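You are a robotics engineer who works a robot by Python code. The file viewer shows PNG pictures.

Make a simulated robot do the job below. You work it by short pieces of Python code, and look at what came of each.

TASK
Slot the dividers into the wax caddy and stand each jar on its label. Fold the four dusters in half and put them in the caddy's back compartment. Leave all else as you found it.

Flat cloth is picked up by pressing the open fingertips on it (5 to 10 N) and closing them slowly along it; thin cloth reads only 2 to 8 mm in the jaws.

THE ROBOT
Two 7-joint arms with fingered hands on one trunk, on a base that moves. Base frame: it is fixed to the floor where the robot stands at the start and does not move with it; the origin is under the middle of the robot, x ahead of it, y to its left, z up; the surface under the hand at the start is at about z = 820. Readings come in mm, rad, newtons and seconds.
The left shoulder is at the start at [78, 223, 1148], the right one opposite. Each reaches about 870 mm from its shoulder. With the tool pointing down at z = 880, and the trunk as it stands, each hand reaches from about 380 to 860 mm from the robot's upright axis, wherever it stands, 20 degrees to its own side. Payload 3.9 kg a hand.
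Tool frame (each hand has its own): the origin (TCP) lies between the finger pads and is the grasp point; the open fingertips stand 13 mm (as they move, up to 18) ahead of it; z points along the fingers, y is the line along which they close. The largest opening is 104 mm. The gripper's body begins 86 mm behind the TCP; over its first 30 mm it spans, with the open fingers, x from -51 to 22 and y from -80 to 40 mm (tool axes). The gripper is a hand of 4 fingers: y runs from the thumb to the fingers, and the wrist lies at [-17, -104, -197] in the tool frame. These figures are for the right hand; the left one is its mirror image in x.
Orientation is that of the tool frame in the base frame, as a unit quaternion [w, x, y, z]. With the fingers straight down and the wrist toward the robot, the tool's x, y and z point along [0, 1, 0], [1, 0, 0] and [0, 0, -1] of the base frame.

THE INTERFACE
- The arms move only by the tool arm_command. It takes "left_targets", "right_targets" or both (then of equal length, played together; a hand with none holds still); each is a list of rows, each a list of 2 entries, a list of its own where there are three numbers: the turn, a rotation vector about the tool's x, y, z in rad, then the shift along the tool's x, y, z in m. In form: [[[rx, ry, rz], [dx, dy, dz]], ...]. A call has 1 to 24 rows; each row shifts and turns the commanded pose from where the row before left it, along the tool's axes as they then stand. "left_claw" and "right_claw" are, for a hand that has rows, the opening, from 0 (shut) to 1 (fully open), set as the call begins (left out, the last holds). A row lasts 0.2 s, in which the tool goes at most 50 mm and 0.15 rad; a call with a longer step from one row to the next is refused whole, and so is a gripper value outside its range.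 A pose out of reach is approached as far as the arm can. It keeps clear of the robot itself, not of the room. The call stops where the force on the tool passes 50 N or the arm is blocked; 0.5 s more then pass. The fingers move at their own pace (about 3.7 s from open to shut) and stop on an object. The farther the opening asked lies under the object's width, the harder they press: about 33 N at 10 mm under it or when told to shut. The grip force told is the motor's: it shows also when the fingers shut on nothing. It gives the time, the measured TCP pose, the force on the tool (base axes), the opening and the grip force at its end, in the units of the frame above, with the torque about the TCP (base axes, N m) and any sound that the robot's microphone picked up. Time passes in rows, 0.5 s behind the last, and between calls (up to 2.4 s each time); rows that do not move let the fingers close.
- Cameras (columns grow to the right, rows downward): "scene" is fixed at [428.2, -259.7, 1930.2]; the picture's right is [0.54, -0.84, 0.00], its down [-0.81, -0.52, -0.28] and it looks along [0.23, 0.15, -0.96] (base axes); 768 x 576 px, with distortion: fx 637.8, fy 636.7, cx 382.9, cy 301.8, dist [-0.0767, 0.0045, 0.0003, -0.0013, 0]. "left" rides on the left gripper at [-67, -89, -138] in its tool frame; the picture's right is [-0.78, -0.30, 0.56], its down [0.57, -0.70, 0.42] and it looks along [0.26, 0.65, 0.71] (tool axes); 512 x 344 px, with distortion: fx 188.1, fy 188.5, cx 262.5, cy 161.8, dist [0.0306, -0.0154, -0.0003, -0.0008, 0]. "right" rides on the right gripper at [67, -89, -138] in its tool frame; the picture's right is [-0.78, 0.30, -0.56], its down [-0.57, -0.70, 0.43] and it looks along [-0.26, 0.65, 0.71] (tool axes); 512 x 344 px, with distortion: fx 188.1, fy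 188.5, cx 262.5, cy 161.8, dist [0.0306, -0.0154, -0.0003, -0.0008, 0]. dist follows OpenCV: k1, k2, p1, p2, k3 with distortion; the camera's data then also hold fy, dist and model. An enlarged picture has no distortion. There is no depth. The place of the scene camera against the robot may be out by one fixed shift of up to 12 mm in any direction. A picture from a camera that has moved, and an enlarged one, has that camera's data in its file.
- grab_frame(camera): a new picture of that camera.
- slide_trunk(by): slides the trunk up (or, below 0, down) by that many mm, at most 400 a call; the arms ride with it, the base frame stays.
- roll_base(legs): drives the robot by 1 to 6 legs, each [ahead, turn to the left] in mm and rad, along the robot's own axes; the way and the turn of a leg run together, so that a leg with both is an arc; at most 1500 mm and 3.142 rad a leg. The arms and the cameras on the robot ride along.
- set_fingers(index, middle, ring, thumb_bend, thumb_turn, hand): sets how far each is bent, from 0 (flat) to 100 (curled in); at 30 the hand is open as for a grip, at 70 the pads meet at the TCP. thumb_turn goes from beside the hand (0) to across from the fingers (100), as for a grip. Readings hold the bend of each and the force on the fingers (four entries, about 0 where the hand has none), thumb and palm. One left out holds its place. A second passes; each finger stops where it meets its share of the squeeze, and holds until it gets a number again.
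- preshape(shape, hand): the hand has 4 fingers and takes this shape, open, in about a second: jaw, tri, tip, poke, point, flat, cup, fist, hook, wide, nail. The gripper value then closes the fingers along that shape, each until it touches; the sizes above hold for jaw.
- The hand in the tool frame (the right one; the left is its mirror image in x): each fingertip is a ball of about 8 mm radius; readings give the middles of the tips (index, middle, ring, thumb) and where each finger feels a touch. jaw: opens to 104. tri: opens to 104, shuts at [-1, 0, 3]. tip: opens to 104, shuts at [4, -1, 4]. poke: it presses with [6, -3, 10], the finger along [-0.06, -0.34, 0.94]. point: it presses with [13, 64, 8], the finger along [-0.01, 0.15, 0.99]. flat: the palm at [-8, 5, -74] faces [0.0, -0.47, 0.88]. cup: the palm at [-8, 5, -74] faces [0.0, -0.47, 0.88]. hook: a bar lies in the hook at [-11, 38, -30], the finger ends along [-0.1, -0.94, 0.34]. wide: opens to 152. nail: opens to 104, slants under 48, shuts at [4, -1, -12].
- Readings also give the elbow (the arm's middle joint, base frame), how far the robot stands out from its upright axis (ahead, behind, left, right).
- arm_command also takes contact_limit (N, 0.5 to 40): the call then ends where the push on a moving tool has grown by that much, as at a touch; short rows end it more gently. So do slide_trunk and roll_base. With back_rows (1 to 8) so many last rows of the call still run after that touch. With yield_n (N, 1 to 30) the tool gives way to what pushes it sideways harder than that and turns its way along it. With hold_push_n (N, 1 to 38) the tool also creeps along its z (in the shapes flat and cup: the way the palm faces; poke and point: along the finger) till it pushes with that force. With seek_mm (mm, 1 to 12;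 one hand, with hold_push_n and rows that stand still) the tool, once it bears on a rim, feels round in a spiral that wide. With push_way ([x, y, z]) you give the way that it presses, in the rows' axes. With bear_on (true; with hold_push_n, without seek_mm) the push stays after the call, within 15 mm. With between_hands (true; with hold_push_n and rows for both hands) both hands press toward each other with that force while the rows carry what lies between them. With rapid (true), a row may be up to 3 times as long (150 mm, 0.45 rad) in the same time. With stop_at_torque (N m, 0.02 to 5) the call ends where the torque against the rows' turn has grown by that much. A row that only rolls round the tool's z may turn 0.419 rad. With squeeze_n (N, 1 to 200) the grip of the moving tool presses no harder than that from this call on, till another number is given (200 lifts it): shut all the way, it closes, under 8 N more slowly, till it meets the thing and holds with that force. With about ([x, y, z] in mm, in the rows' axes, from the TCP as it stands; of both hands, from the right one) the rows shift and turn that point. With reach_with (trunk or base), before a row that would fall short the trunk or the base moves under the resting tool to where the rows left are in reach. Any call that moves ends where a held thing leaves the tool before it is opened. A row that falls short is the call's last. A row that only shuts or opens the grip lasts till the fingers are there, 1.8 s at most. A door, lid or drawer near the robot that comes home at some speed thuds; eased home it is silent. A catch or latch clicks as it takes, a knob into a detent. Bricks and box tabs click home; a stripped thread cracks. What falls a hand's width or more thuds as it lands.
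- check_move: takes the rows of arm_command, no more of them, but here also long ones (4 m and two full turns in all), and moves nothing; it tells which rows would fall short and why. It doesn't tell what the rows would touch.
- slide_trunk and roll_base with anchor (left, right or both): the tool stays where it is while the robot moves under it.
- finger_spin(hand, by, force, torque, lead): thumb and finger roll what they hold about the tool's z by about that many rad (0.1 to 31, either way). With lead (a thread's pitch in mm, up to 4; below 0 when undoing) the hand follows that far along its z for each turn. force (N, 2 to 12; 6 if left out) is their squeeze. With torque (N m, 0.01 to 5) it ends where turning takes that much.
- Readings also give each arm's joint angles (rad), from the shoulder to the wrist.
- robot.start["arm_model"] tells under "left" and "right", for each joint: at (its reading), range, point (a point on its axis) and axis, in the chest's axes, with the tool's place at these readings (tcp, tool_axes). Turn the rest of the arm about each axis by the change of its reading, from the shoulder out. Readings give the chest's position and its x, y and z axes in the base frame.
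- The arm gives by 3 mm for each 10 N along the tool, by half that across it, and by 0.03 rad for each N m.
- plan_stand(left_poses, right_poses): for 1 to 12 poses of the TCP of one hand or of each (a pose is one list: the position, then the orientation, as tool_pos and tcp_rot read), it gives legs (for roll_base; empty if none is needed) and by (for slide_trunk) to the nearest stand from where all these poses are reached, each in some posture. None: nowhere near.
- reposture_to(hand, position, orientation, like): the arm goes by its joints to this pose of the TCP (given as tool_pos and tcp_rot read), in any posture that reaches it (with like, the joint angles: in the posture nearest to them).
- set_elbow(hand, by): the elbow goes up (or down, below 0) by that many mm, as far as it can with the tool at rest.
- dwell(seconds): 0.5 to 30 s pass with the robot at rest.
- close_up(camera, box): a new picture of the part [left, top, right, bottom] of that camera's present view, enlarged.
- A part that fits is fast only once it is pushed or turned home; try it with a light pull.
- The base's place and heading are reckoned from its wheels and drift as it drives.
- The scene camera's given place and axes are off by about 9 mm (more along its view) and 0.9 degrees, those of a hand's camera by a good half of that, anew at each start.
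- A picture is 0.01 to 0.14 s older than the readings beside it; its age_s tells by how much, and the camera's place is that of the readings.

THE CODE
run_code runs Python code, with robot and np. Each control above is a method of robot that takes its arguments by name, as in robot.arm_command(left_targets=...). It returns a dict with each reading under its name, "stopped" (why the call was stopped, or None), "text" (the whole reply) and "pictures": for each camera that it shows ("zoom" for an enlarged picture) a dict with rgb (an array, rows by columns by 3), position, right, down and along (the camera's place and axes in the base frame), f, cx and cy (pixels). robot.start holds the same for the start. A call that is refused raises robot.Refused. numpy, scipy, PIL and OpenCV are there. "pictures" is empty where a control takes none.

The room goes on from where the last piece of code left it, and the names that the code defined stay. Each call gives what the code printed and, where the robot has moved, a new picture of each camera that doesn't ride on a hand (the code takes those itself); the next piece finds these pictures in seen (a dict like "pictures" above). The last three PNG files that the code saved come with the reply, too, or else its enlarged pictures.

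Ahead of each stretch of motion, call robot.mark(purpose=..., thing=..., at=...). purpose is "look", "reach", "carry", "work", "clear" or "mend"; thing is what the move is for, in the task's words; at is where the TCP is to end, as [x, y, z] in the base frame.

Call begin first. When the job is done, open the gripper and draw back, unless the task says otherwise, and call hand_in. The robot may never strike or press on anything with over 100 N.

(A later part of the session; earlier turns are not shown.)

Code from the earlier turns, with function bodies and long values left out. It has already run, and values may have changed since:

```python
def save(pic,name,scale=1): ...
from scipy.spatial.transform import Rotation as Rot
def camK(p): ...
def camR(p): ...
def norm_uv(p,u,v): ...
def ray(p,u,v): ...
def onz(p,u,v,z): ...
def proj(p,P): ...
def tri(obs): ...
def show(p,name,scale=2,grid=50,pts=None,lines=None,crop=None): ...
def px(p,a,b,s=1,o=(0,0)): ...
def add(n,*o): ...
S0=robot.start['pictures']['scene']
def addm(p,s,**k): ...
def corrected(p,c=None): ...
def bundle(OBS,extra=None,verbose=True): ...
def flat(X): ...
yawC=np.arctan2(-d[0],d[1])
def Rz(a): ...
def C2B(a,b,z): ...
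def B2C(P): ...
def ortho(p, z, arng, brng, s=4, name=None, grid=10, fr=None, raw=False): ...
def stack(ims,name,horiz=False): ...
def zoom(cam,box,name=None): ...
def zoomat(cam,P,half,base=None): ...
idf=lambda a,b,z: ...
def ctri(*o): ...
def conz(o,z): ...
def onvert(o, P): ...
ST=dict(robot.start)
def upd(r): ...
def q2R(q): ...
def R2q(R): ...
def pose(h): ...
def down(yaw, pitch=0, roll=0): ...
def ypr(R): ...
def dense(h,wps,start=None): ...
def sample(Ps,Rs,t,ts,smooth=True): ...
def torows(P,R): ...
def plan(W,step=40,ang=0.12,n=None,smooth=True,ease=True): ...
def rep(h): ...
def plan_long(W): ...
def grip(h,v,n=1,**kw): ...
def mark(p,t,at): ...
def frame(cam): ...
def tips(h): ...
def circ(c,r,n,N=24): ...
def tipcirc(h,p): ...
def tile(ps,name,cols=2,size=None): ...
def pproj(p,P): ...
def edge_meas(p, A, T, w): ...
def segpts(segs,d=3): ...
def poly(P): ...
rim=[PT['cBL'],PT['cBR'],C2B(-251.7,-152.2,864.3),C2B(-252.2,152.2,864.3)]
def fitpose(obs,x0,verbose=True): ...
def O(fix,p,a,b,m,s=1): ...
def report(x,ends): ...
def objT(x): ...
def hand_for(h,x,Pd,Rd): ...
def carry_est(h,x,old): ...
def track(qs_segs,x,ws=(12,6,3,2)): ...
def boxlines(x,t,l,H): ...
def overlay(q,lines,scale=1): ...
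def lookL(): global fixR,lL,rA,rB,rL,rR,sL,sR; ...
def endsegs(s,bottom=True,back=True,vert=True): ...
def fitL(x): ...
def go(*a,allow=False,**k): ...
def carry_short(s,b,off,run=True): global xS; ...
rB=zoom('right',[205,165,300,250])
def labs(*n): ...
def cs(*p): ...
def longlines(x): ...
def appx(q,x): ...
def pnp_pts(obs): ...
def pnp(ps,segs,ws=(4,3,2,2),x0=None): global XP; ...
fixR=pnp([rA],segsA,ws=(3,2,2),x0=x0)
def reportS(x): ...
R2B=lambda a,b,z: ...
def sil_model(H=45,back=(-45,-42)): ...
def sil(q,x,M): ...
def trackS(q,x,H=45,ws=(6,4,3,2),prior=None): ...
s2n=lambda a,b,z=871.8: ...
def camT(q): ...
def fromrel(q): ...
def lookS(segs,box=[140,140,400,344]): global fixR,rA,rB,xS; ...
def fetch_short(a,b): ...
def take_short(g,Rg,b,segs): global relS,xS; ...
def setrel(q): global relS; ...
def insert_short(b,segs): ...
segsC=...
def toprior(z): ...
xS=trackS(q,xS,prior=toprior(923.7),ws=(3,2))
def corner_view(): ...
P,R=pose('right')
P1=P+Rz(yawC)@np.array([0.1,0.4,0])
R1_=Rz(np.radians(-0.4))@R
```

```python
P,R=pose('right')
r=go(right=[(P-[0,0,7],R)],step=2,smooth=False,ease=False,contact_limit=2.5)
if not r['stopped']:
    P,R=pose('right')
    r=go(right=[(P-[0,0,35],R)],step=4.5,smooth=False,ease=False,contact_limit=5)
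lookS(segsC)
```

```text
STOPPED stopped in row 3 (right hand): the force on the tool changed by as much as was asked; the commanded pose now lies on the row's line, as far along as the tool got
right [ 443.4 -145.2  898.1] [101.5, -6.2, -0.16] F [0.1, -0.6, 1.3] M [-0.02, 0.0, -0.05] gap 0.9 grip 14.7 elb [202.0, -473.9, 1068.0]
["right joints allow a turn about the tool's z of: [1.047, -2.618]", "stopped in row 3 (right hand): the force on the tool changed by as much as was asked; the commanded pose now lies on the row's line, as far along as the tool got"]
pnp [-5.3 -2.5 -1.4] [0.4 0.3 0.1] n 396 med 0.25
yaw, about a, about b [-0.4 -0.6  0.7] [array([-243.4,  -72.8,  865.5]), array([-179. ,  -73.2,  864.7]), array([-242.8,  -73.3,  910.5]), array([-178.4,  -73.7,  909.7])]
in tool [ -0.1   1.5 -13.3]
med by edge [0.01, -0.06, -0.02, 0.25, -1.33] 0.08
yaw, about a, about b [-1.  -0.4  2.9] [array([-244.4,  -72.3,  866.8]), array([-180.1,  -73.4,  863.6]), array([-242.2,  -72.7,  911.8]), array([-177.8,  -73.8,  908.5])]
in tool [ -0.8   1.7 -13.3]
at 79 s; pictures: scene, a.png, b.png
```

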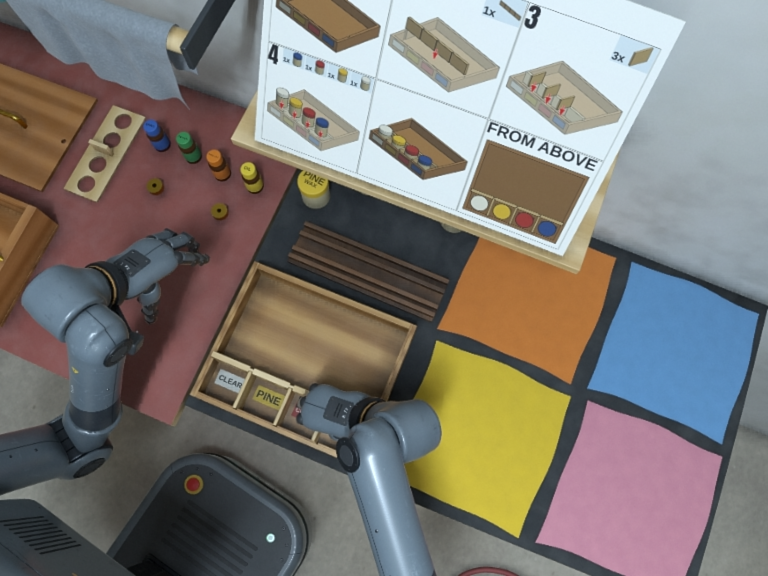

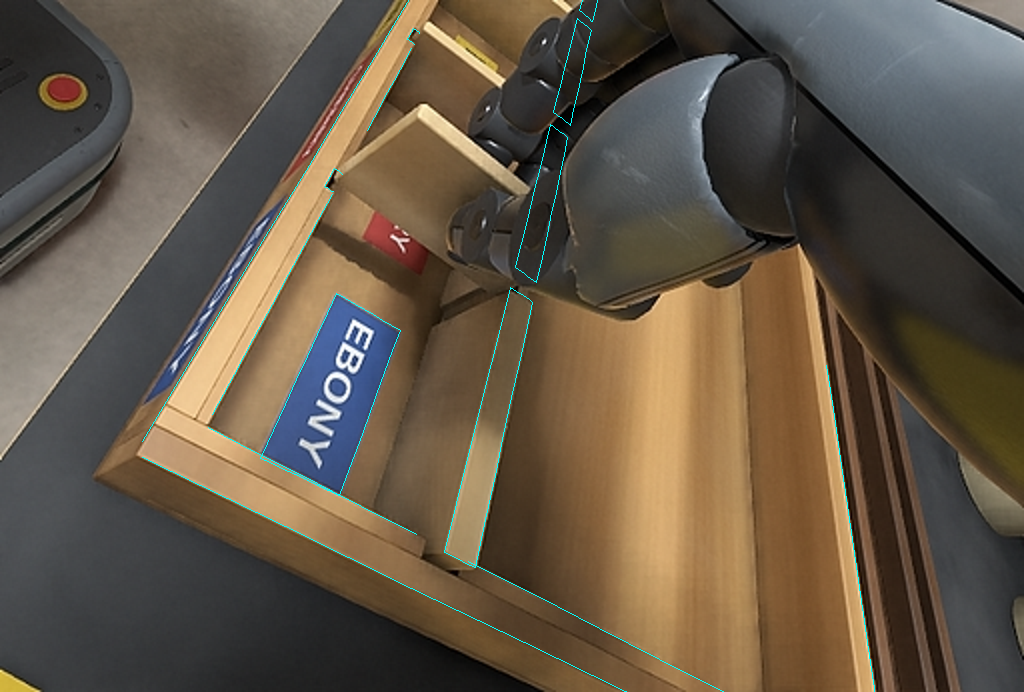

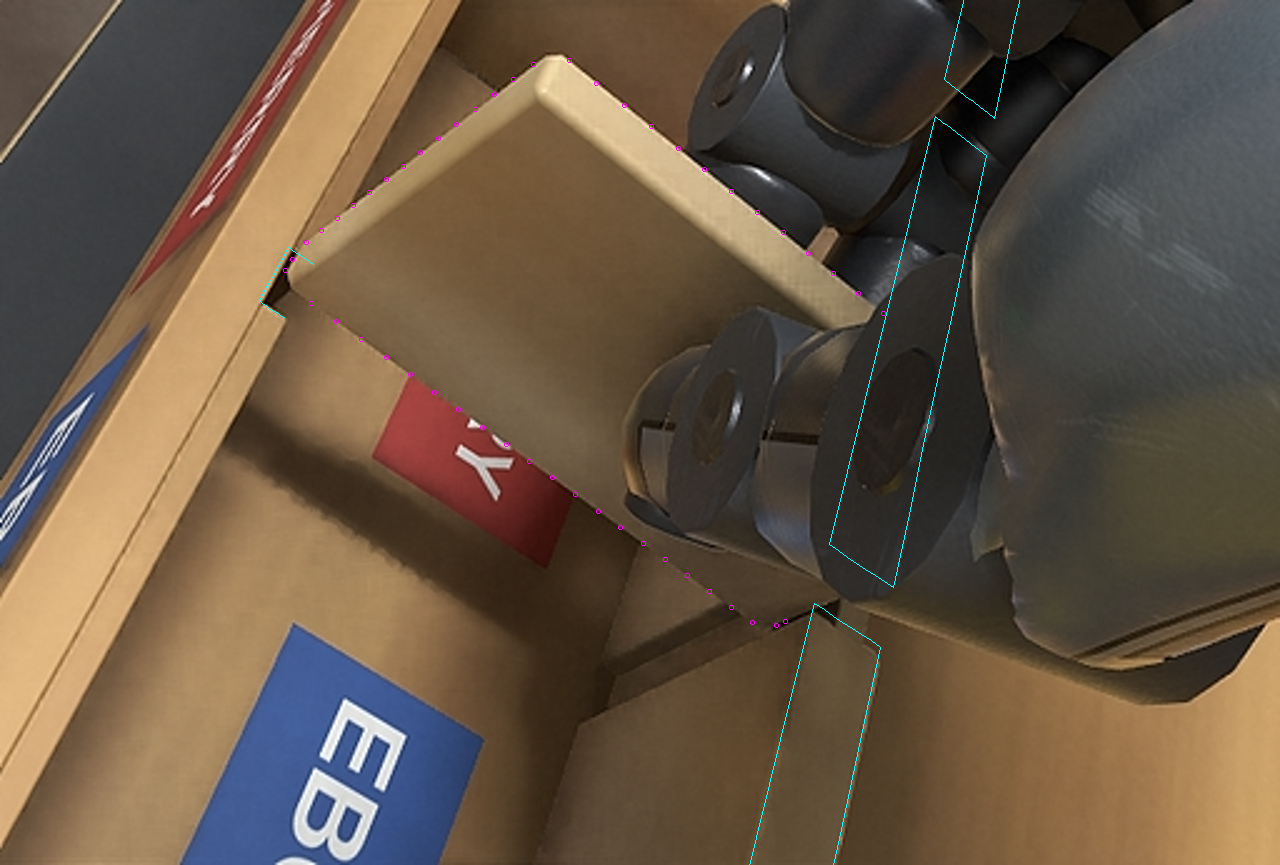

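```python
setrel(fixR(rB))
Pd,Rd=hand_for('right',xS,C2B(-211.9,-73.55,867.3+45),Rz(yawC+np.pi/2+np.radians(0.3)))
mark('mend','short divider',Pd)
P,R=pose('right');print(Pd-P,ypr(Rd))
go(right=[(Pd,Rd)],n=2)
lookS(segsC)
```

```text
[-1.3 -0.5  2.4] [103.11, -5.65, -3.06]
right [ 441.6 -145.2  900.8] [102.57, -5.66, -3.05] F [-0.6, -0.6, -0.2] M [-0.03, 0.02, 0.0] gap 0.9 grip 15.6 elb [195.0, -477.9, 1071.0]
["right joints allow a turn about the tool's z of: [1.047, -2.618]"]
pnp [-5.5 -2.5 -1.6] [0.4 0.3 0.1] n 394 med 0.24
yaw, about a, about b [-0.2 -0.1 -0. ] [array([-244.9,  -72.7,  867.4]), array([-180.5,  -73. ,  867.4]), array([-244.9,  -72.8,  912.4]), array([-180.5,  -73. ,  912.4])]
in tool [ -0.6   1.6 -13.1]
med by edge [0.02, -0.02, -0.0, 0.49, 0.21] 0.04
yaw, about a, about b [ 0.2  0.1 -0.4] [array([-244.8,  -73.1,  867.1]), array([-180.4,  -72.9,  867.6]), array([-245.1,  -73. ,  912.1]), array([-180.7,  -72.9,  912.6])]
in tool [ -0.4   1.6 -13.1]
at 80 s; pictures: scene, a.png, b.png
```

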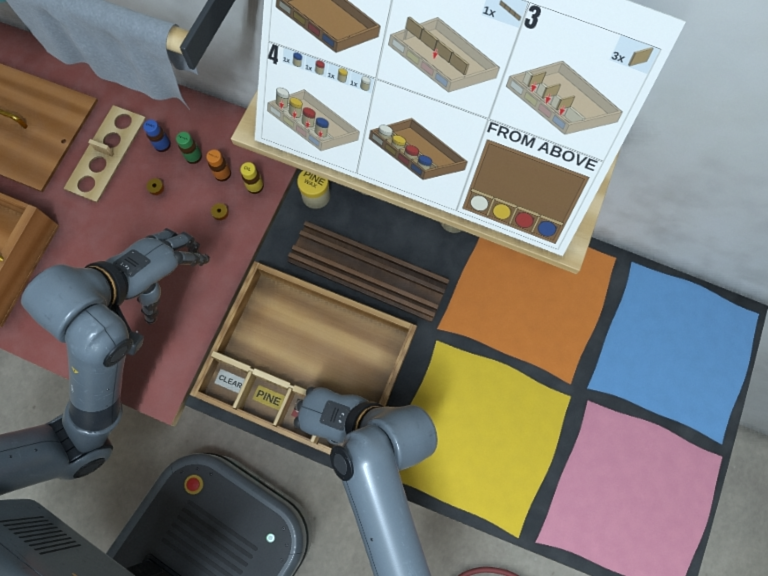

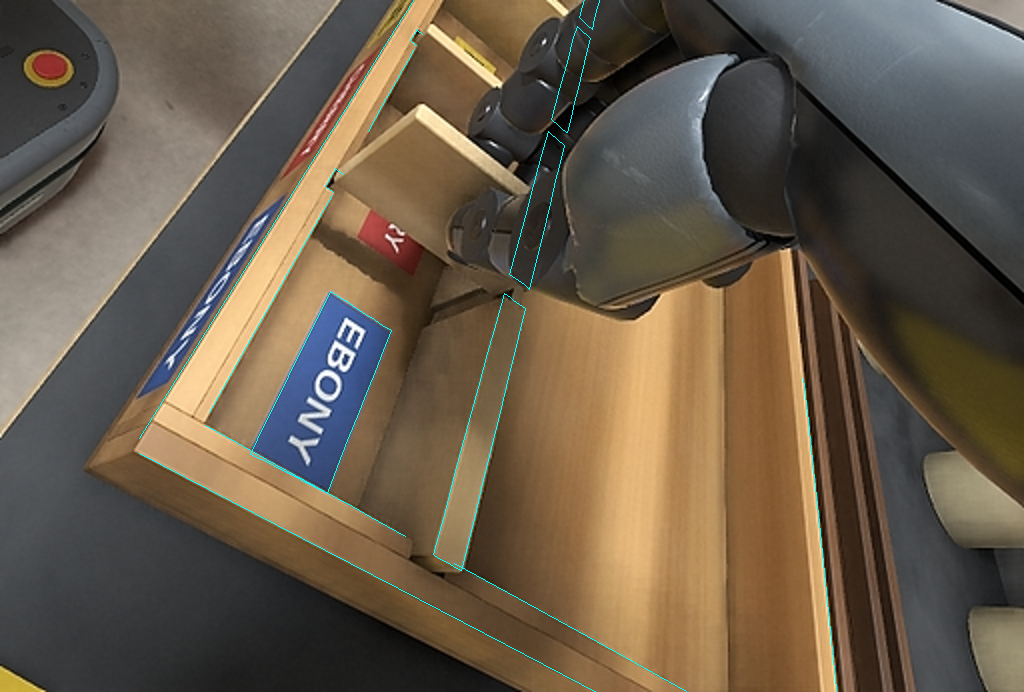

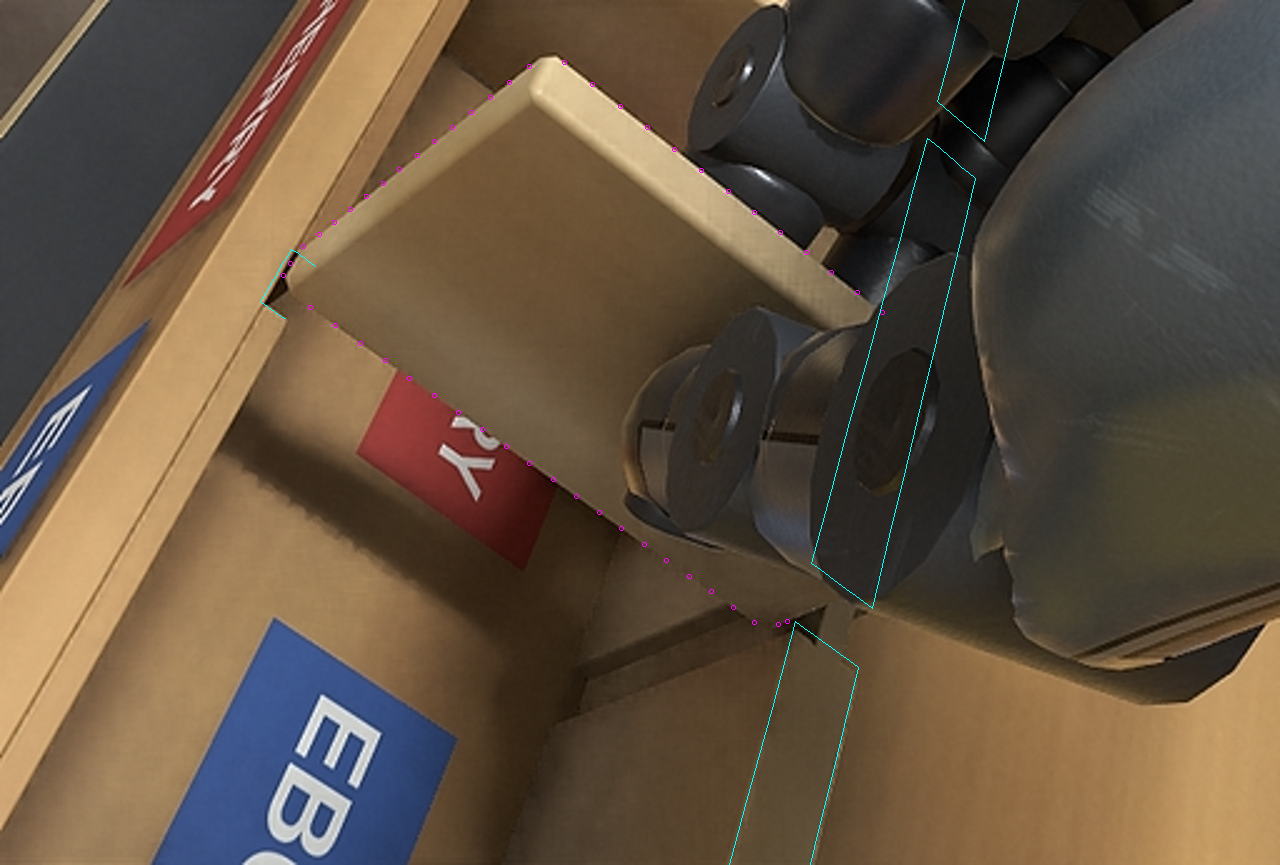

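```python
P,R=pose('right');P1=P+Rz(yawC)@np.array([0.4,-0.7,0])
mark('work','short divider',P1-[0,0,36])
r=go(right=[(P1+[0,0,0.2],R),(P1+[0,0,0.1],R),(P1-[0,0,5],R)],n=6,step=1.,smooth=False,ease=False,contact_limit=2.5)
if not r['stopped']:
    P,R=pose('right')
    r=go(right=[(P-[0,0,36],R)],step=4.5,smooth=False,ease=False,contact_limit=5)
lookS(segsC)
```

```text
right [ 442.3 -146.2  895.8] [102.57, -5.66, -3.05] F [-0.2, -0.3, -0.1] M [0.01, 0.02, 0.01] gap 0.9 grip 15.3 elb [195.0, -478.0, 1069.1]
["right joints allow a turn about the tool's z of: [1.047, -2.618]"]
STOPPED stopped in row 8 (right hand): the force on the tool changed by as much as was asked; the commanded pose now lies on the row's line, as far along as the tool got
right [ 442.1 -145.7  863.3] [102.57, -5.66, -3.05] F [0.3, -0.4, 1.3] M [0.0, 0.04, 0.0] gap 0.9 grip 15.1 elb [192.0, -474.0, 1055.9]
["right joints allow a turn about the tool's z of: [2.443, -2.618]", "stopped in row 8 (right hand): the force on the tool changed by as much as was asked; the commanded pose now lies on the row's line, as far along as the tool got"]
pnp [-5.5 -2.9 -1.8] [0.5 0.4 0.1] n 351 med 0.25
yaw, about a, about b [-0.2 -0.2  0. ] [array([-244.9,  -73.3,  829.6]), array([-180.5,  -73.6,  829.6]), array([-244.9,  -73.5,  874.6]), array([-180.5,  -73.7,  874.6])]
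in tool [ -0.4   1.8 -13. ]
med by edge [0.0, -0.06, -0.33, 0.12, 0.06] 0.13
yaw, about a, about b [ 1.  -0.1  0. ] [array([-244.8,  -74. ,  829.6]), array([-180.4,  -72.9,  829.5]), array([-244.8,  -74.1,  874.6]), array([-180.4,  -73. ,  874.5])]
in tool [ -0.5   1.9 -13. ]
at 84 s; pictures: scene, a.png, b.png
```

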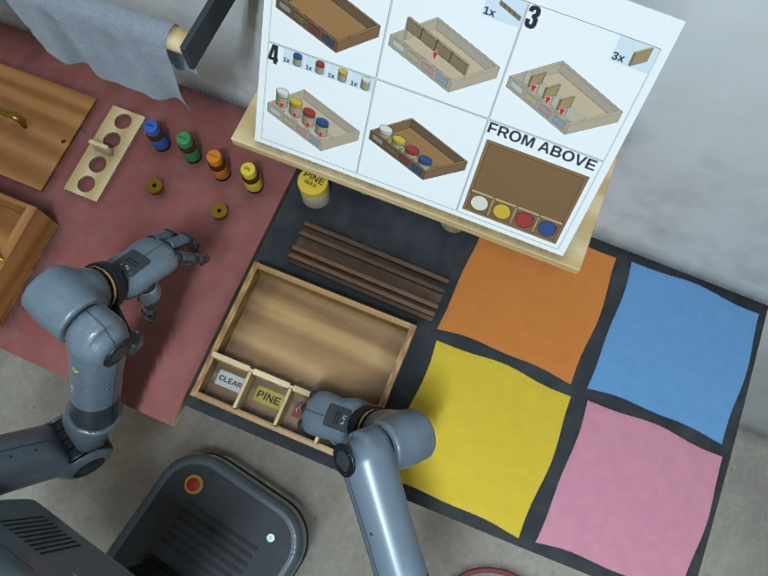

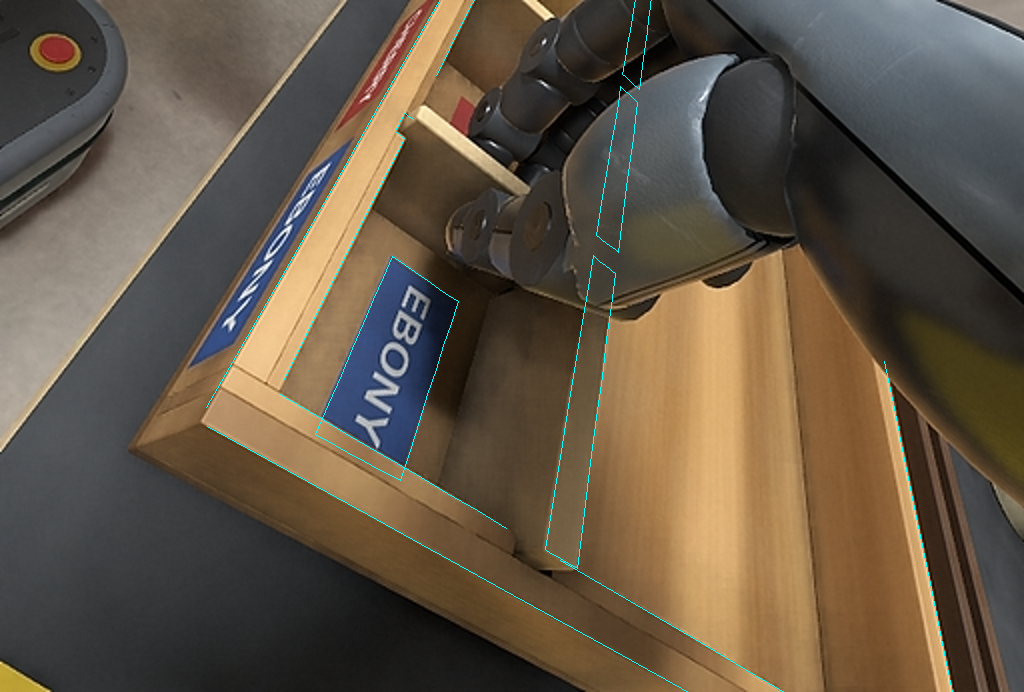

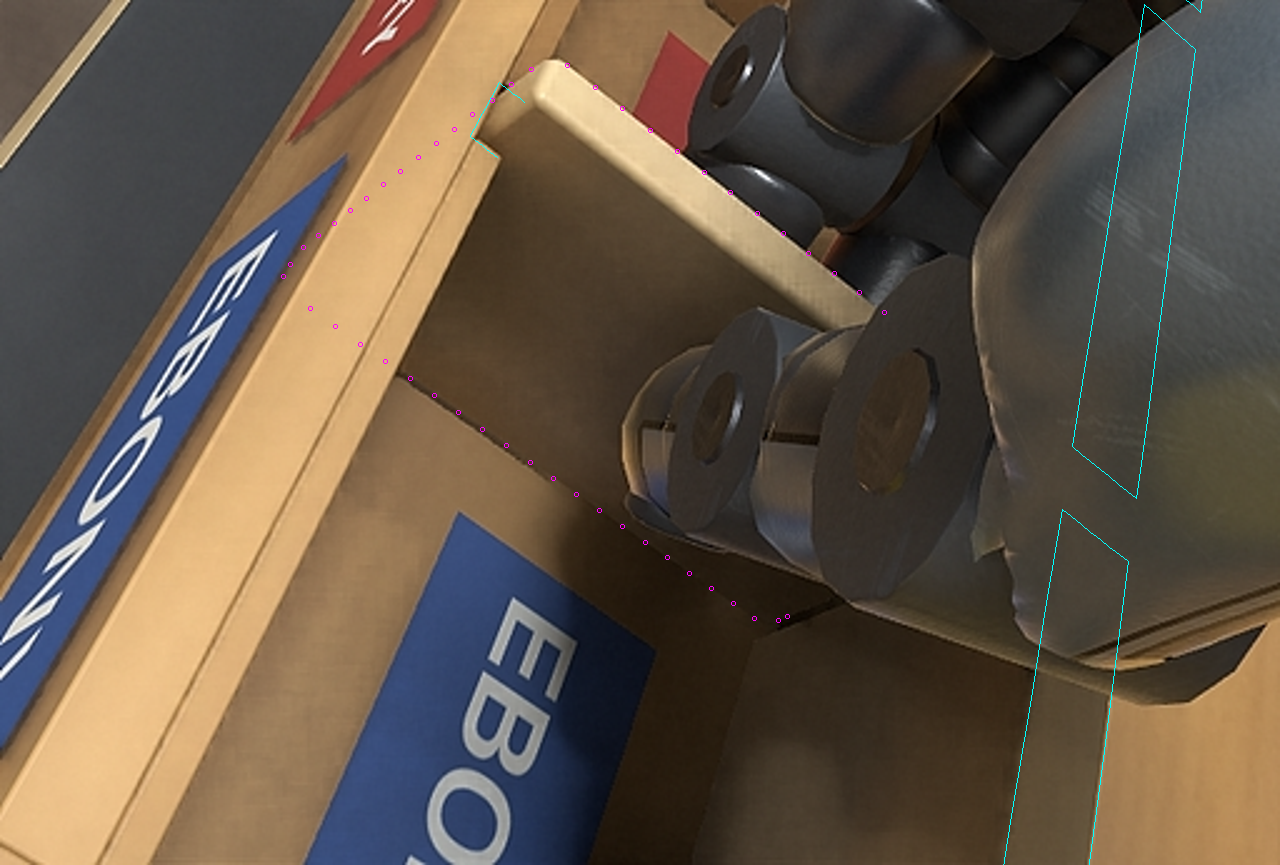

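```python
AM=robot.start['arm_model']
def fk(h,q,full=False):
    m=AM[h];R=np.eye(3);t=np.zeros(3);pts=[];axs=[]
    for i in range(7):
        a=np.array(m['axis'][i]);a=a/np.linalg.norm(a);p=np.array(m['point'][i])
        pts.append(R@p+t);axs.append(R@a)
        th=q[i]-m['at'][i];K=np.array([[0,-a[2],a[1]],[a[2],0,-a[0]],[-a[1],a[0],0]]);Ri=np.eye(3)+np.sin(th)*K+(1-np.cos(th))*K@K
        t=R@(p-Ri@p)+t;R=R@Ri
    P=R@np.array(m['tcp'])+t;Rt=R@np.array(m['tool_axes']).T
    return (P,Rt,np.array(pts),np.array(axs)) if full else (P,Rt)
def chest(): return np.array(ST['chest position']),np.array(ST['chest axes']).T
for h in('left','right'):
    P,R=fk(h,ST[h+'_joint angles']);c,Rc=chest();print(c+Rc@P,pose(h)[0],ypr(Rc@R),ypr(pose(h)[1]))
def ik(h,P,R,q0,c,Rc,it=60):
    P=Rc.T@(np.array(P)-c);R=Rc.T@R;lim=np.array(AM[h]['range']);q=np.array(q0,float)
    for k in range(it):
        p,r,pts,ax=fk(h,q,True);e=np.r_[P-p,200*Rot.from_matrix(R@r.T).as_rotvec()]
        if np.linalg.norm(e)<0.5:break
        J=np.vstack([np.cross(ax,p-pts).T,200*ax.T]);free=np.ones(7)
        for _ in range(3):
            Jf=J*free;dq=Jf.T@np.linalg.solve(Jf@Jf.T+100*np.eye(6),e)
            bad=((q+dq<lim[:,0]+.03)&(dq<0))|((q+dq>lim[:,1]-.03)&(dq>0))
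            if not bad.any():break
            free[bad]=0
        q=np.clip(q+dq*min(1,0.4/max(abs(dq).max(),1e-9)),lim[:,0]+.03,lim[:,1]-.03)
    return q,np.linalg.norm(e),c+pts@Rc.T
JAR=dict(PI=(173,115.7),EB=(236,34.5),CL=(247.5,-46.5),CH=(227,-140.5))
SLOTB=dict(CL=108.7,PI=36.25,CH=-36.25,EB=-108.7)
print({k:C2B(*v,884) for k,v in JAR.items()})
r=robot.plan_stand(right_poses=[[C2B(*JAR[k],880).tolist(),R2q(down(yawC))] for k in('CL','CH','EB')]+[[C2B(-211,SLOTB[k],890).tolist(),R2q(down(yawC+1.0))] for k in('CH','EB')]) if 0 else None
try:
    r=robot.plan_stand(right_poses=[C2B(*JAR[k],880).tolist()+R2q(down(yawC+.4)) for k in JAR]+[C2B(-211,SLOTB[k],890).tolist()+R2q(down(yawC+.6)) for k in JAR]);print(r['text'])
except Exception as e: print(e)
print(ST['robot x, y, heading'],ST['chest position'],ST['stands out'])
R1=frame('right');show(R1,'a.png',2,0)
z=zoom('scene',[0,380,420,576],'b.png')
```

```text
[487.3 153.2 981.1] [487.1 153.1 980.6] [0.25, -0.11, 0.38] [0.32, 0.08, 0.41]
[ 442.3 -145.2  863.8] [ 442.1 -145.7  863.3] [102.64, -5.74, -3.1] [102.57, -5.66, -3.05]
{'PI': array([782.6, 105.9, 884. ]), 'EB': array([858.9,  37.1, 884. ]), 'CL': array([884.4, -40.7, 884. ]), 'CH': array([ 880.8, -136.8,  884. ])}
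legs: [[0.0, 0.244], [309.2, 0.0], [0.0, -0.244]]
by: 200.0
[0.6, 1.9, 0.004] [0.0, -0.0, 1144.5] [560.0, 240.0, 290.0, 550.0]
at 84 s; pictures: scene, a.png, b.png
```

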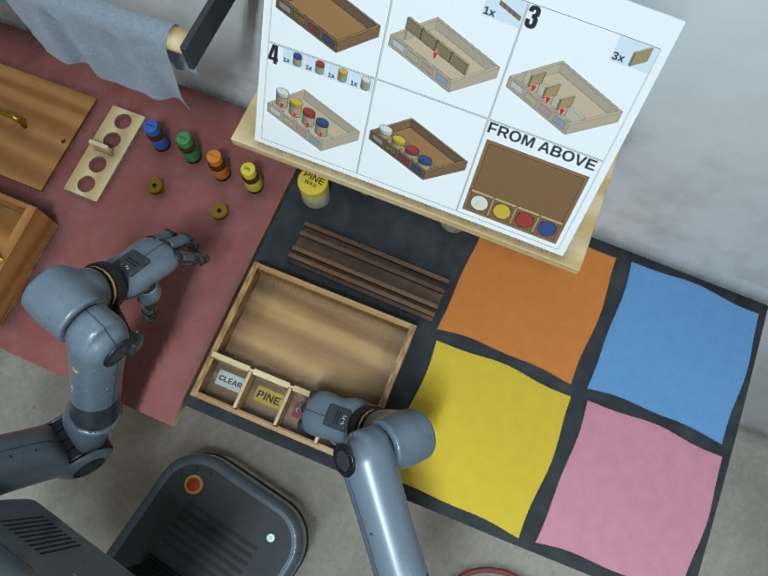

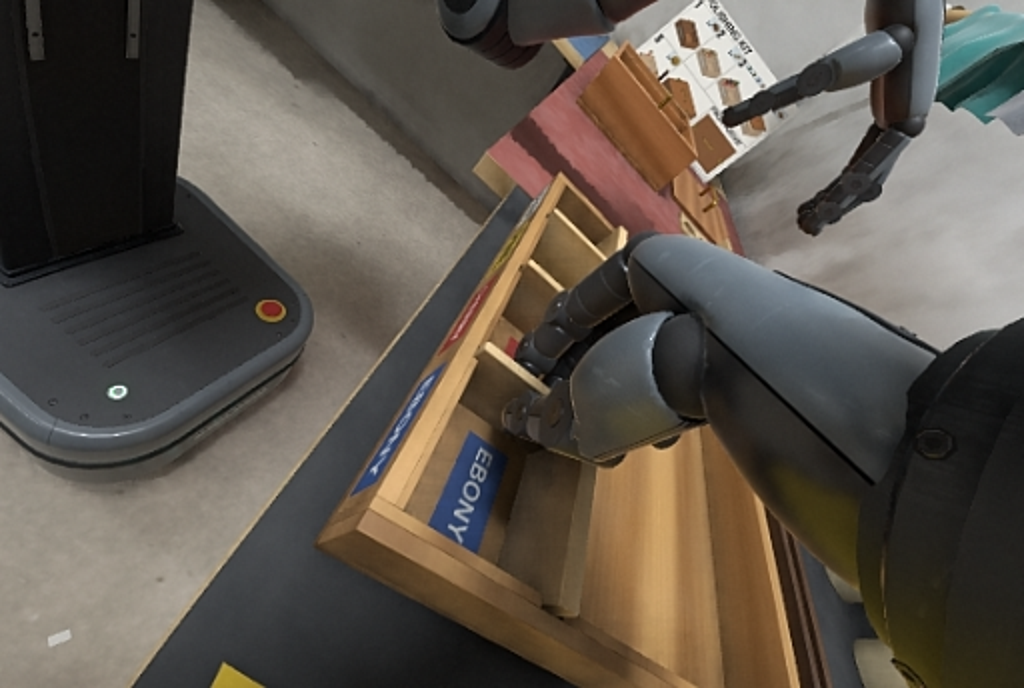

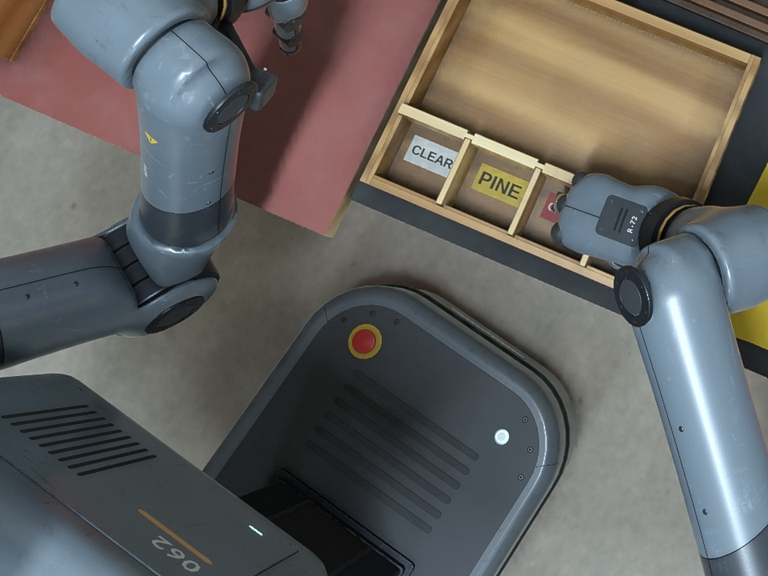

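```python
rad=np.radians
def jarR(delta,roll=25): return down(yawC+rad(delta),0,-rad(roll))
print(jarR(90)[:,2], 'wrist off',Rz(yawC).T@jarR(90)@np.array([-17,-104,-197]))
def best_ik(h,P,R,c,Rc,seeds,w=None):
    out=[]
    for s in seeds:
        q,e,pts=ik(h,P,R,s,c,Rc)
        lim=np.array(AM[h]['range']);m=np.min(np.minimum(q-lim[:,0],lim[:,1]-q))
        out.append((e>1,-m,q,e,pts))
    out.sort(key=lambda t:(t[0],t[1] if not t[0] else t[3]));return out[0]
seedsR=[np.array(ST['right_joint angles']),[1.145,0.562,-1.031,1.318,0.773,-1.15,0.848],[0.721,1.007,-1.0,2.459,0.527,-1.511,1.283],[-0.752,1.899,0.951,2.44,1.353,-1.079,1.079]]
for dx in(120,140,160):
  for dz in(0,):
    c=np.array([dx,0,1145.+dz]);print('--',dx,dz)
    for k,dl in(('EB',65),('CH',60),('PI',45),('CL',75)):
        o=best_ik('right',C2B(*JAR[k],880),jarR(dl),c,np.eye(3),seedsR);print(k,'pick',round(o[3],1),o[2].round(2).tolist(),'elb',B2C(o[4][3]),'wr',B2C(o[4][5]))
    for k in('EB','CH','PI','CL'):
        print(k,'place',[(dl,round(best_ik('right',C2B(-211,SLOTB[k],889),jarR(dl),c,np.eye(3),seedsR)[3])) for dl in(120,135,150,165,180)])
```

```text
[ 0.4  0.1 -0.9] wrist off [ -67.8 -104.   185.7]
-- 120 0
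EB pick 0.0 [1.34, 0.5, -1.33, 1.18, 1.31, -0.66, -0.44] elb [-177.3 -197.6 1111.8] wr [ 130.3  -31.4 1065.2]
CH pick 0.3 [1.21, 0.81, -1.22, 1.27, 1.48, -0.68, -0.7] elb [-223.4 -281.7 1113. ] wr [ 115.8 -196.9 1065.3]
PI pick 0.1 [1.27, 0.4, -1.34, 1.42, 0.68, -0.96, 0.41] elb [-177.3 -176.1 1082.8] wr [  51.1   89.8 1065.2]
CL pick 0.0 [1.32, 0.56, -1.21, 1.0, 1.73, -0.77, -1.09] elb [-183.6 -215.6 1115.4] wr [ 154.9 -129.7 1065.2]
EB place [(120, 0), (135, 0), (150, 0), (165, 0), (180, 0)]
CH place [(120, 0), (135, 75), (150, 0), (165, 0), (180, 0)]
PI place [(120, 0), (135, 0), (150, 0), (165, 0), (180, 0)]
CL place [(120, 0), (135, 0), (150, 0), (165, 0), (180, 0)]
-- 140 0
EB pick 0.0 [1.31, 0.56, -1.33, 1.31, 1.22, -0.67, -0.34] elb [-164.9 -218.9 1109.8] wr [ 130.4  -31.4 1065.2]
CH pick 0.0 [1.13, 0.85, -1.13, 1.39, 1.37, -0.72, -0.62] elb [-219.6 -300.1 1099.4] wr [ 116.  -197.  1065.2]
PI pick 0.0 [1.25, 0.43, -1.34, 1.51, 0.64, -1.0, 0.45] elb [-161.1 -189.  1080.1] wr [  51.1   89.8 1065.2]
CL pick 0.2 [1.3, 0.65, -1.24, 1.18, 1.67, -0.73, -0.97] elb [-175.3 -243.2 1116.9] wr [ 154.8 -129.8 1065.3]
EB place [(120, 17), (135, 0), (150, 0), (165, 0), (180, 0)]
CH place [(120, 26), (135, 0), (150, 72), (165, 0), (180, 0)]
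PI place [(120, 60), (135, 9), (150, 77), (165, 0), (180, 0)]
CL place [(120, 0), (135, 30), (150, 0), (165, 0), (180, 0)]
-- 160 0
EB pick 0.3 [1.28, 0.61, -1.33, 1.43, 1.14, -0.69, -0.24] elb [-152.7 -237.5 1106.8] wr [ 130.1  -31.4 1065.3]
CH pick 0.4 [0.91, 0.78, -0.83, 1.49, 1.15, -0.9, -0.63] elb [-220.3 -301.7 1045.9] wr [ 115.6 -196.9 1065. ]
PI pick 0.0 [1.23, 0.46, -1.35, 1.59, 0.61, -1.04, 0.5] elb [-144.8 -200.7 1077.6] wr [  51.2   89.8 1065.2]
CL pick 0.0 [1.28, 0.73, -1.27, 1.32, 1.62, -0.69, -0.87] elb [-166.3 -265.5 1119.4] wr [ 154.9 -129.8 1065.2]
EB place [(120, 28), (135, 8), (150, 0), (165, 0), (180, 0)]
CH place [(120, 38), (135, 19), (150, 0), (165, 23), (180, 0)]
PI place [(120, 73), (135, 36), (150, 30), (165, 0), (180, 0)]
CL place [(120, 64), (135, 41), (150, 17), (165, 0), (180, 0)]
at 84 s; pictures: none, as the robot has not moved
```

```python
def chk(**W):
    rows={}
    for h,w in W.items():
        Ps,Rs=dense(h,w);rows[h+'_targets']=torows(Ps,Rs)
    r=robot.check_move(**rows);return '\n'.join(l for l in r['text'].split('\n') if 'fingertips at' not in l)
P,R=pose('right')
for dx in(105,120):
    sh=np.array([dx,0,0.])
    for k,dl in(('EB',65),('CH',60),('PI',45),('CL',75)):
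        for dp in (135,150):
            pk=C2B(*JAR[k],880)-sh;pl=C2B(-211,SLOTB[k],889)-sh
            w=[(P+[0,0,60],R),(pk+[-120,0,40],jarR(dl)),(pk,jarR(dl)),(pk+[-120,0,40],jarR(dl)),((pk+pl)/2+[0,0,70],jarR((dl+dp)/2)),(pl+[0,0,70],jarR(dp)),(pl,jarR(dp))]
            print(dx,k,dp,chk(right=w)[:400])
```

```text
105 EB 135 every row is in reach
105 EB 150 every row is in reach
105 CH 135 every row is in reach
105 CH 150 every row is in reach
105 PI 135 every row is in reach
105 PI 150 every row is in reach
105 CL 135 every row is in reach
105 CL 150 every row is in reach
120 EB 135 every row is in reach
120 EB 150 every row is in reach
120 CH 135 every row is in reach
120 CH 150 every row is in reach
120 PI 135 right hand would fall short: row 6 (row 6: joint 4, 5 at its end (1 is at the shoulder); short by 16.0 mm and 0.052 rad; another posture of the arm reaches the last pose; with reach_with the robot looks for a place from which the rows are in reach)
120 PI 150 every row is in reach
120 CL 135 every row is in reach
120 CL 150 every row is in reach
at 84 s; pictures: scene
```

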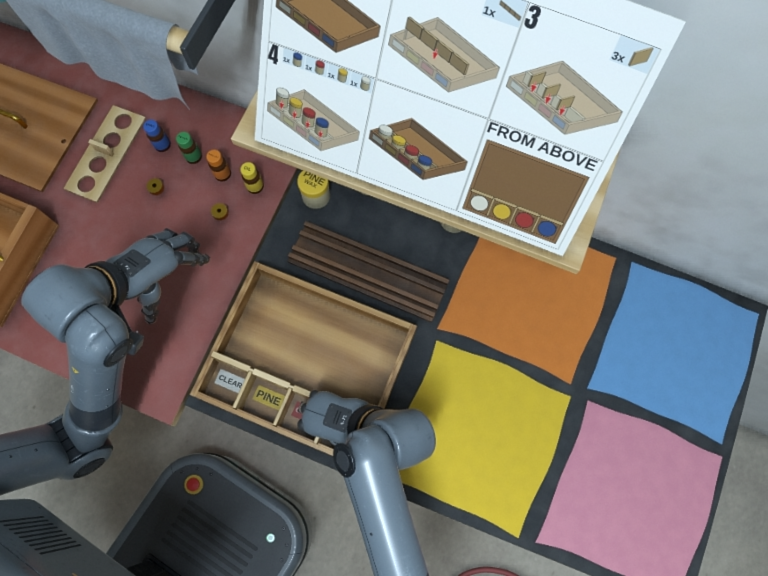

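```python
c,Rc=chest();q0=np.array(ST['left_joint angles'])
PLpark=np.array([470,285,990.]);RLpark=down(rad(-10))
q,e,pts=ik('left',PLpark,RLpark,[0.5,0.9,-0.6,2.3,0.3,-1.6,1.0],c,Rc);print(q.round(2).tolist(),e,pts[3])
for s in np.linspace(0,1,6):
    p,r,pts,_=fk('left',q0+(q-q0)*s,True);print(c+p,ypr(r),c+pts[3])
qLpark=q
print(conz(px(S0,55,223),900),conz(px(S0,178,420),830),conz(px(S0,0,350),830))
```

```text
[0.09, 0.92, 0.13, 2.46, 0.91, -1.65, 0.5] 0.013582963385010043 [122.8 453.9 975.4]
[487.2 153.2 981.1] [0.25, -0.1, 0.37] [196.  170.1 885.8]
[499.8 196.5 966.9] [-0.5, -1.63, 0.49] [189.1 234.2 877.9]
[503.3 234.4 963.2] [-1.94, -2.7, 0.54] [176.3 297.6 883.1]
[498.8 263.1 968. ] [-4.09, -3.01, 0.53] [159.4 357.2 901.6]
[487.5 280.3 978.2] [-6.85, -2.21, 0.4] [140.9 410.1 932.8]
[470.  285.  989.9] [-10.0, 0.0, -0.01] [122.8 453.9 975.3]
[469.  437.7 900. ] [309.8  69.3 830. ] [231.8 414.1 830. ]
at 84 s; pictures: none, as the robot has not moved
```

```python
P,R=pose('right')
mark('clear','short divider',P+[0,0,45])
grip('right',0.22,n=1)
pk=C2B(*JAR['EB'],880); pre=pk+Rz(yawC)@np.array([-110,0,45])-[108,0,0]
mark('reach','ebony jar',pre)
go(right=[(P+[0,0,30],R),(P+[25,20,60],R),(pre,jarR(65))],step=38)
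mark('clear','left arm (room for the jars)',PLpark)
r=upd(robot.reposture_to(hand='left',position=PLpark.tolist(),orientation=R2q(RLpark),like=qLpark.tolist()));rep('left');print(r['stopped'],ST['left_joint angles'])
mark('reach','ebony jar',pre+[108,0,0])
r=upd(robot.roll_base(legs=[[108,0]]));print(r['stopped'],ST['robot x, y, heading'],ST['chest position']);rep('right');rep('left')
R1=frame('right');L1=frame('left'); show(R1,'a.png',2,0);show(L1,'b.png',2,0)
```

```text
right [ 442.3 -145.7  862.8] [102.57, -5.66, -3.05] F [0.1, -0.1, -0.1] M [0.02, 0.02, 0.01] gap 23.6 grip 0.1 elb [192.0, -474.0, 1055.9]
[[7.1, 18.7, 2.9], [-11.0, 18.7, 4.4], [-30.6, -7.6, -56.0], [1.1, -20.2, 1.8]] [0.1, 0.1, 0.0, 0.0, 0.1, 0.0] None
right [641.4  19.2 925.6] [75.47, -0.26, -24.87] F [0.0, -0.1, 0.3] M [-0.01, 0.02, 0.0] gap 24.5 grip 0.0 elb [331.9, -334.1, 1046.0]
["right joints allow a turn about the tool's z of: [1.745, -2.618]"]
left [470.2 285.4 989.5] [-9.98, -0.01, -0.16] F [0.0, -0.2, 0.0] M [0.04, 0.0, 0.01] gap 103.8 grip 0.1 elb [122.1, 454.9, 975.8]
None [0.089, 0.923, 0.129, 2.461, 0.916, -1.642, 0.504]
None [106.7, 1.2, -0.006] [107.4, 0.9, 1144.3]
right [749.5  18.1 925.7] [75.44, -0.17, -25.02] F [-0.3, 0.2, 0.5] M [-0.04, -0.01, -0.02] gap 24.5 grip 0.0 elb [439.1, -333.9, 1045.0]
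left [578.8 284.4 989.9] [-10.14, -0.09, -0.07] F [0.2, 0.1, 0.2] M [0.0, 0.03, -0.01] gap 103.8 grip 0.2 elb [231.9, 455.1, 975.9]
at 92 s; pictures: scene, a.png, b.png
```

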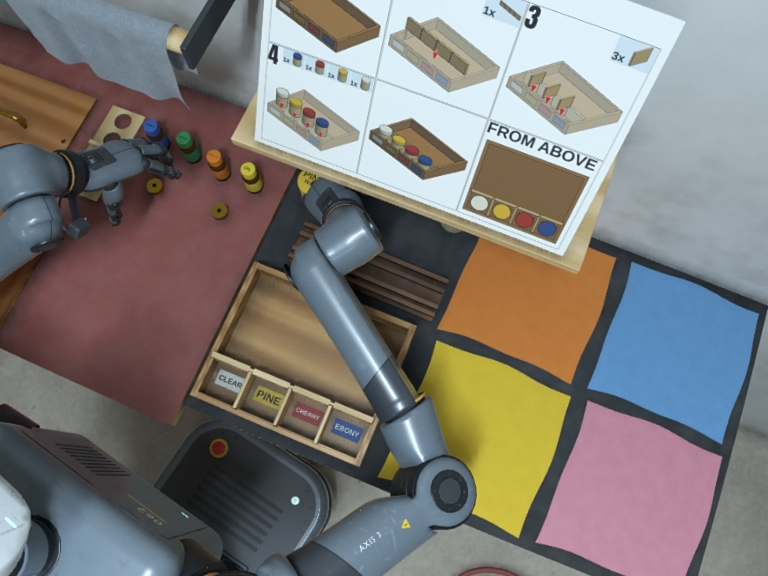

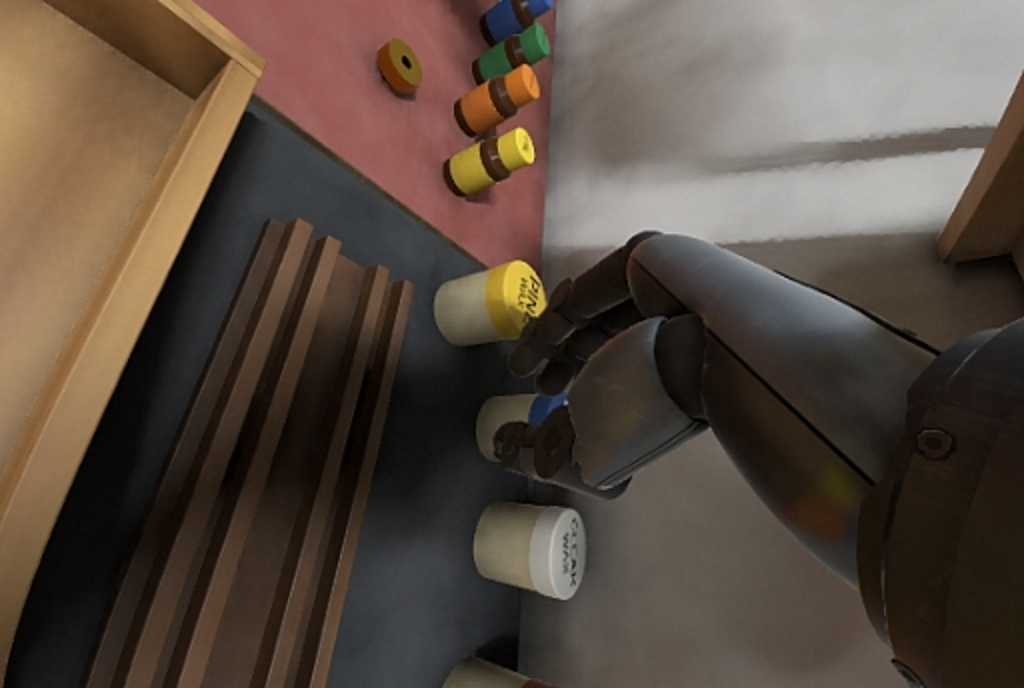

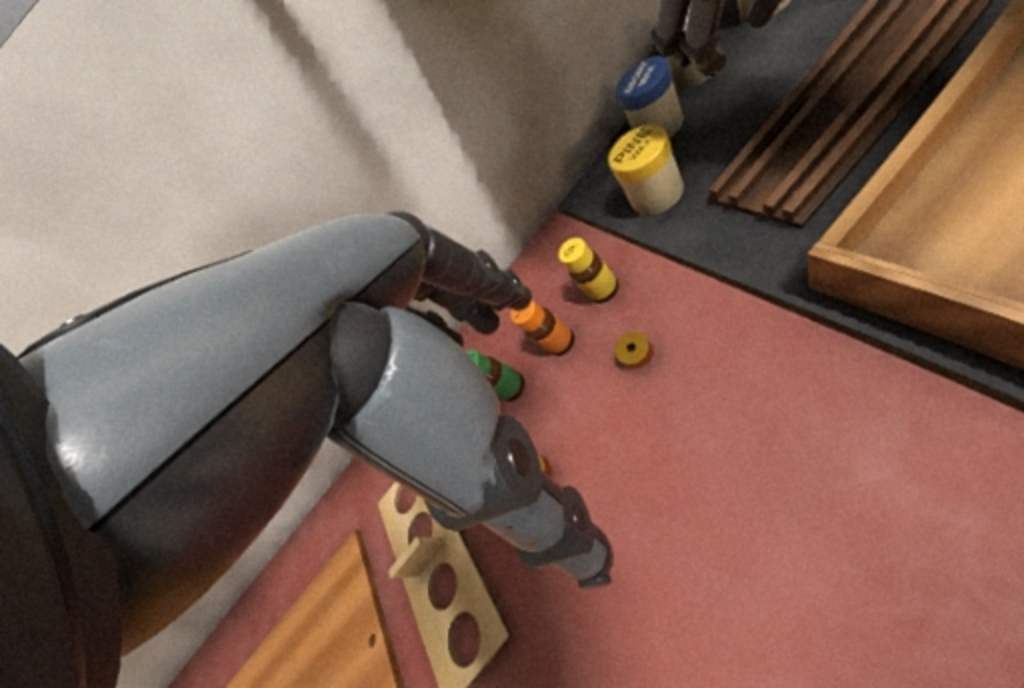

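```python
def jarlines(k,z0=820.5,c=None):
    c=C2B(*JAR[k],0) if c is None else np.r_[c[:2],0]
    return [circ(c+[0,0,z0+64],27,[0,0,1]),circ(c+[0,0,z0+50],27,[0,0,1]),circ(c+[0,0,z0],26,[0,0,1])]
def armpts(h):
    c,Rc=chest();p,r,pts,ax=fk(h,ST[h+'_joint angles'],True);return c+pts@Rc.T,ax@Rc.T
zz=zoom('right',[90,0,330,344]);q=corrected(zz)
Ls=sum([jarlines(k) for k in JAR],[])+[rim+rim[:1]]
show(q,'a.png',2,0,lines=Ls+tipcirc('right',q))
pts,ax=armpts('right');print([B2C(p) for p in pts[3:]],ax[4:].round(2).tolist())
zs=zoomat('scene',pts[5],90);q=corrected(zs)
show(q,'b.png',1.5,0,lines=[circ(pts[5],40,pts[5]-q['position']),circ(pts[6],40,pts[6]-q['position']),[pts[5]-ax[5]*50,pts[5]+ax[5]*50],[pts[6]-ax[6]*80,pts[6]+ax[6]*80],[pts[3],pts[4],pts[5]]])
```

```text
[array([-243. , -256.7, 1045.6]), array([-157.9, -182.6, 1054. ]), array([  19.2,  -31.3, 1110.9]), array([  49.9,   -8.9, 1071.2])] [[0.41, 0.89, 0.18], [0.86, -0.44, 0.26], [0.48, 0.5, -0.72]]
at 92 s; pictures: a.png, b.png
```

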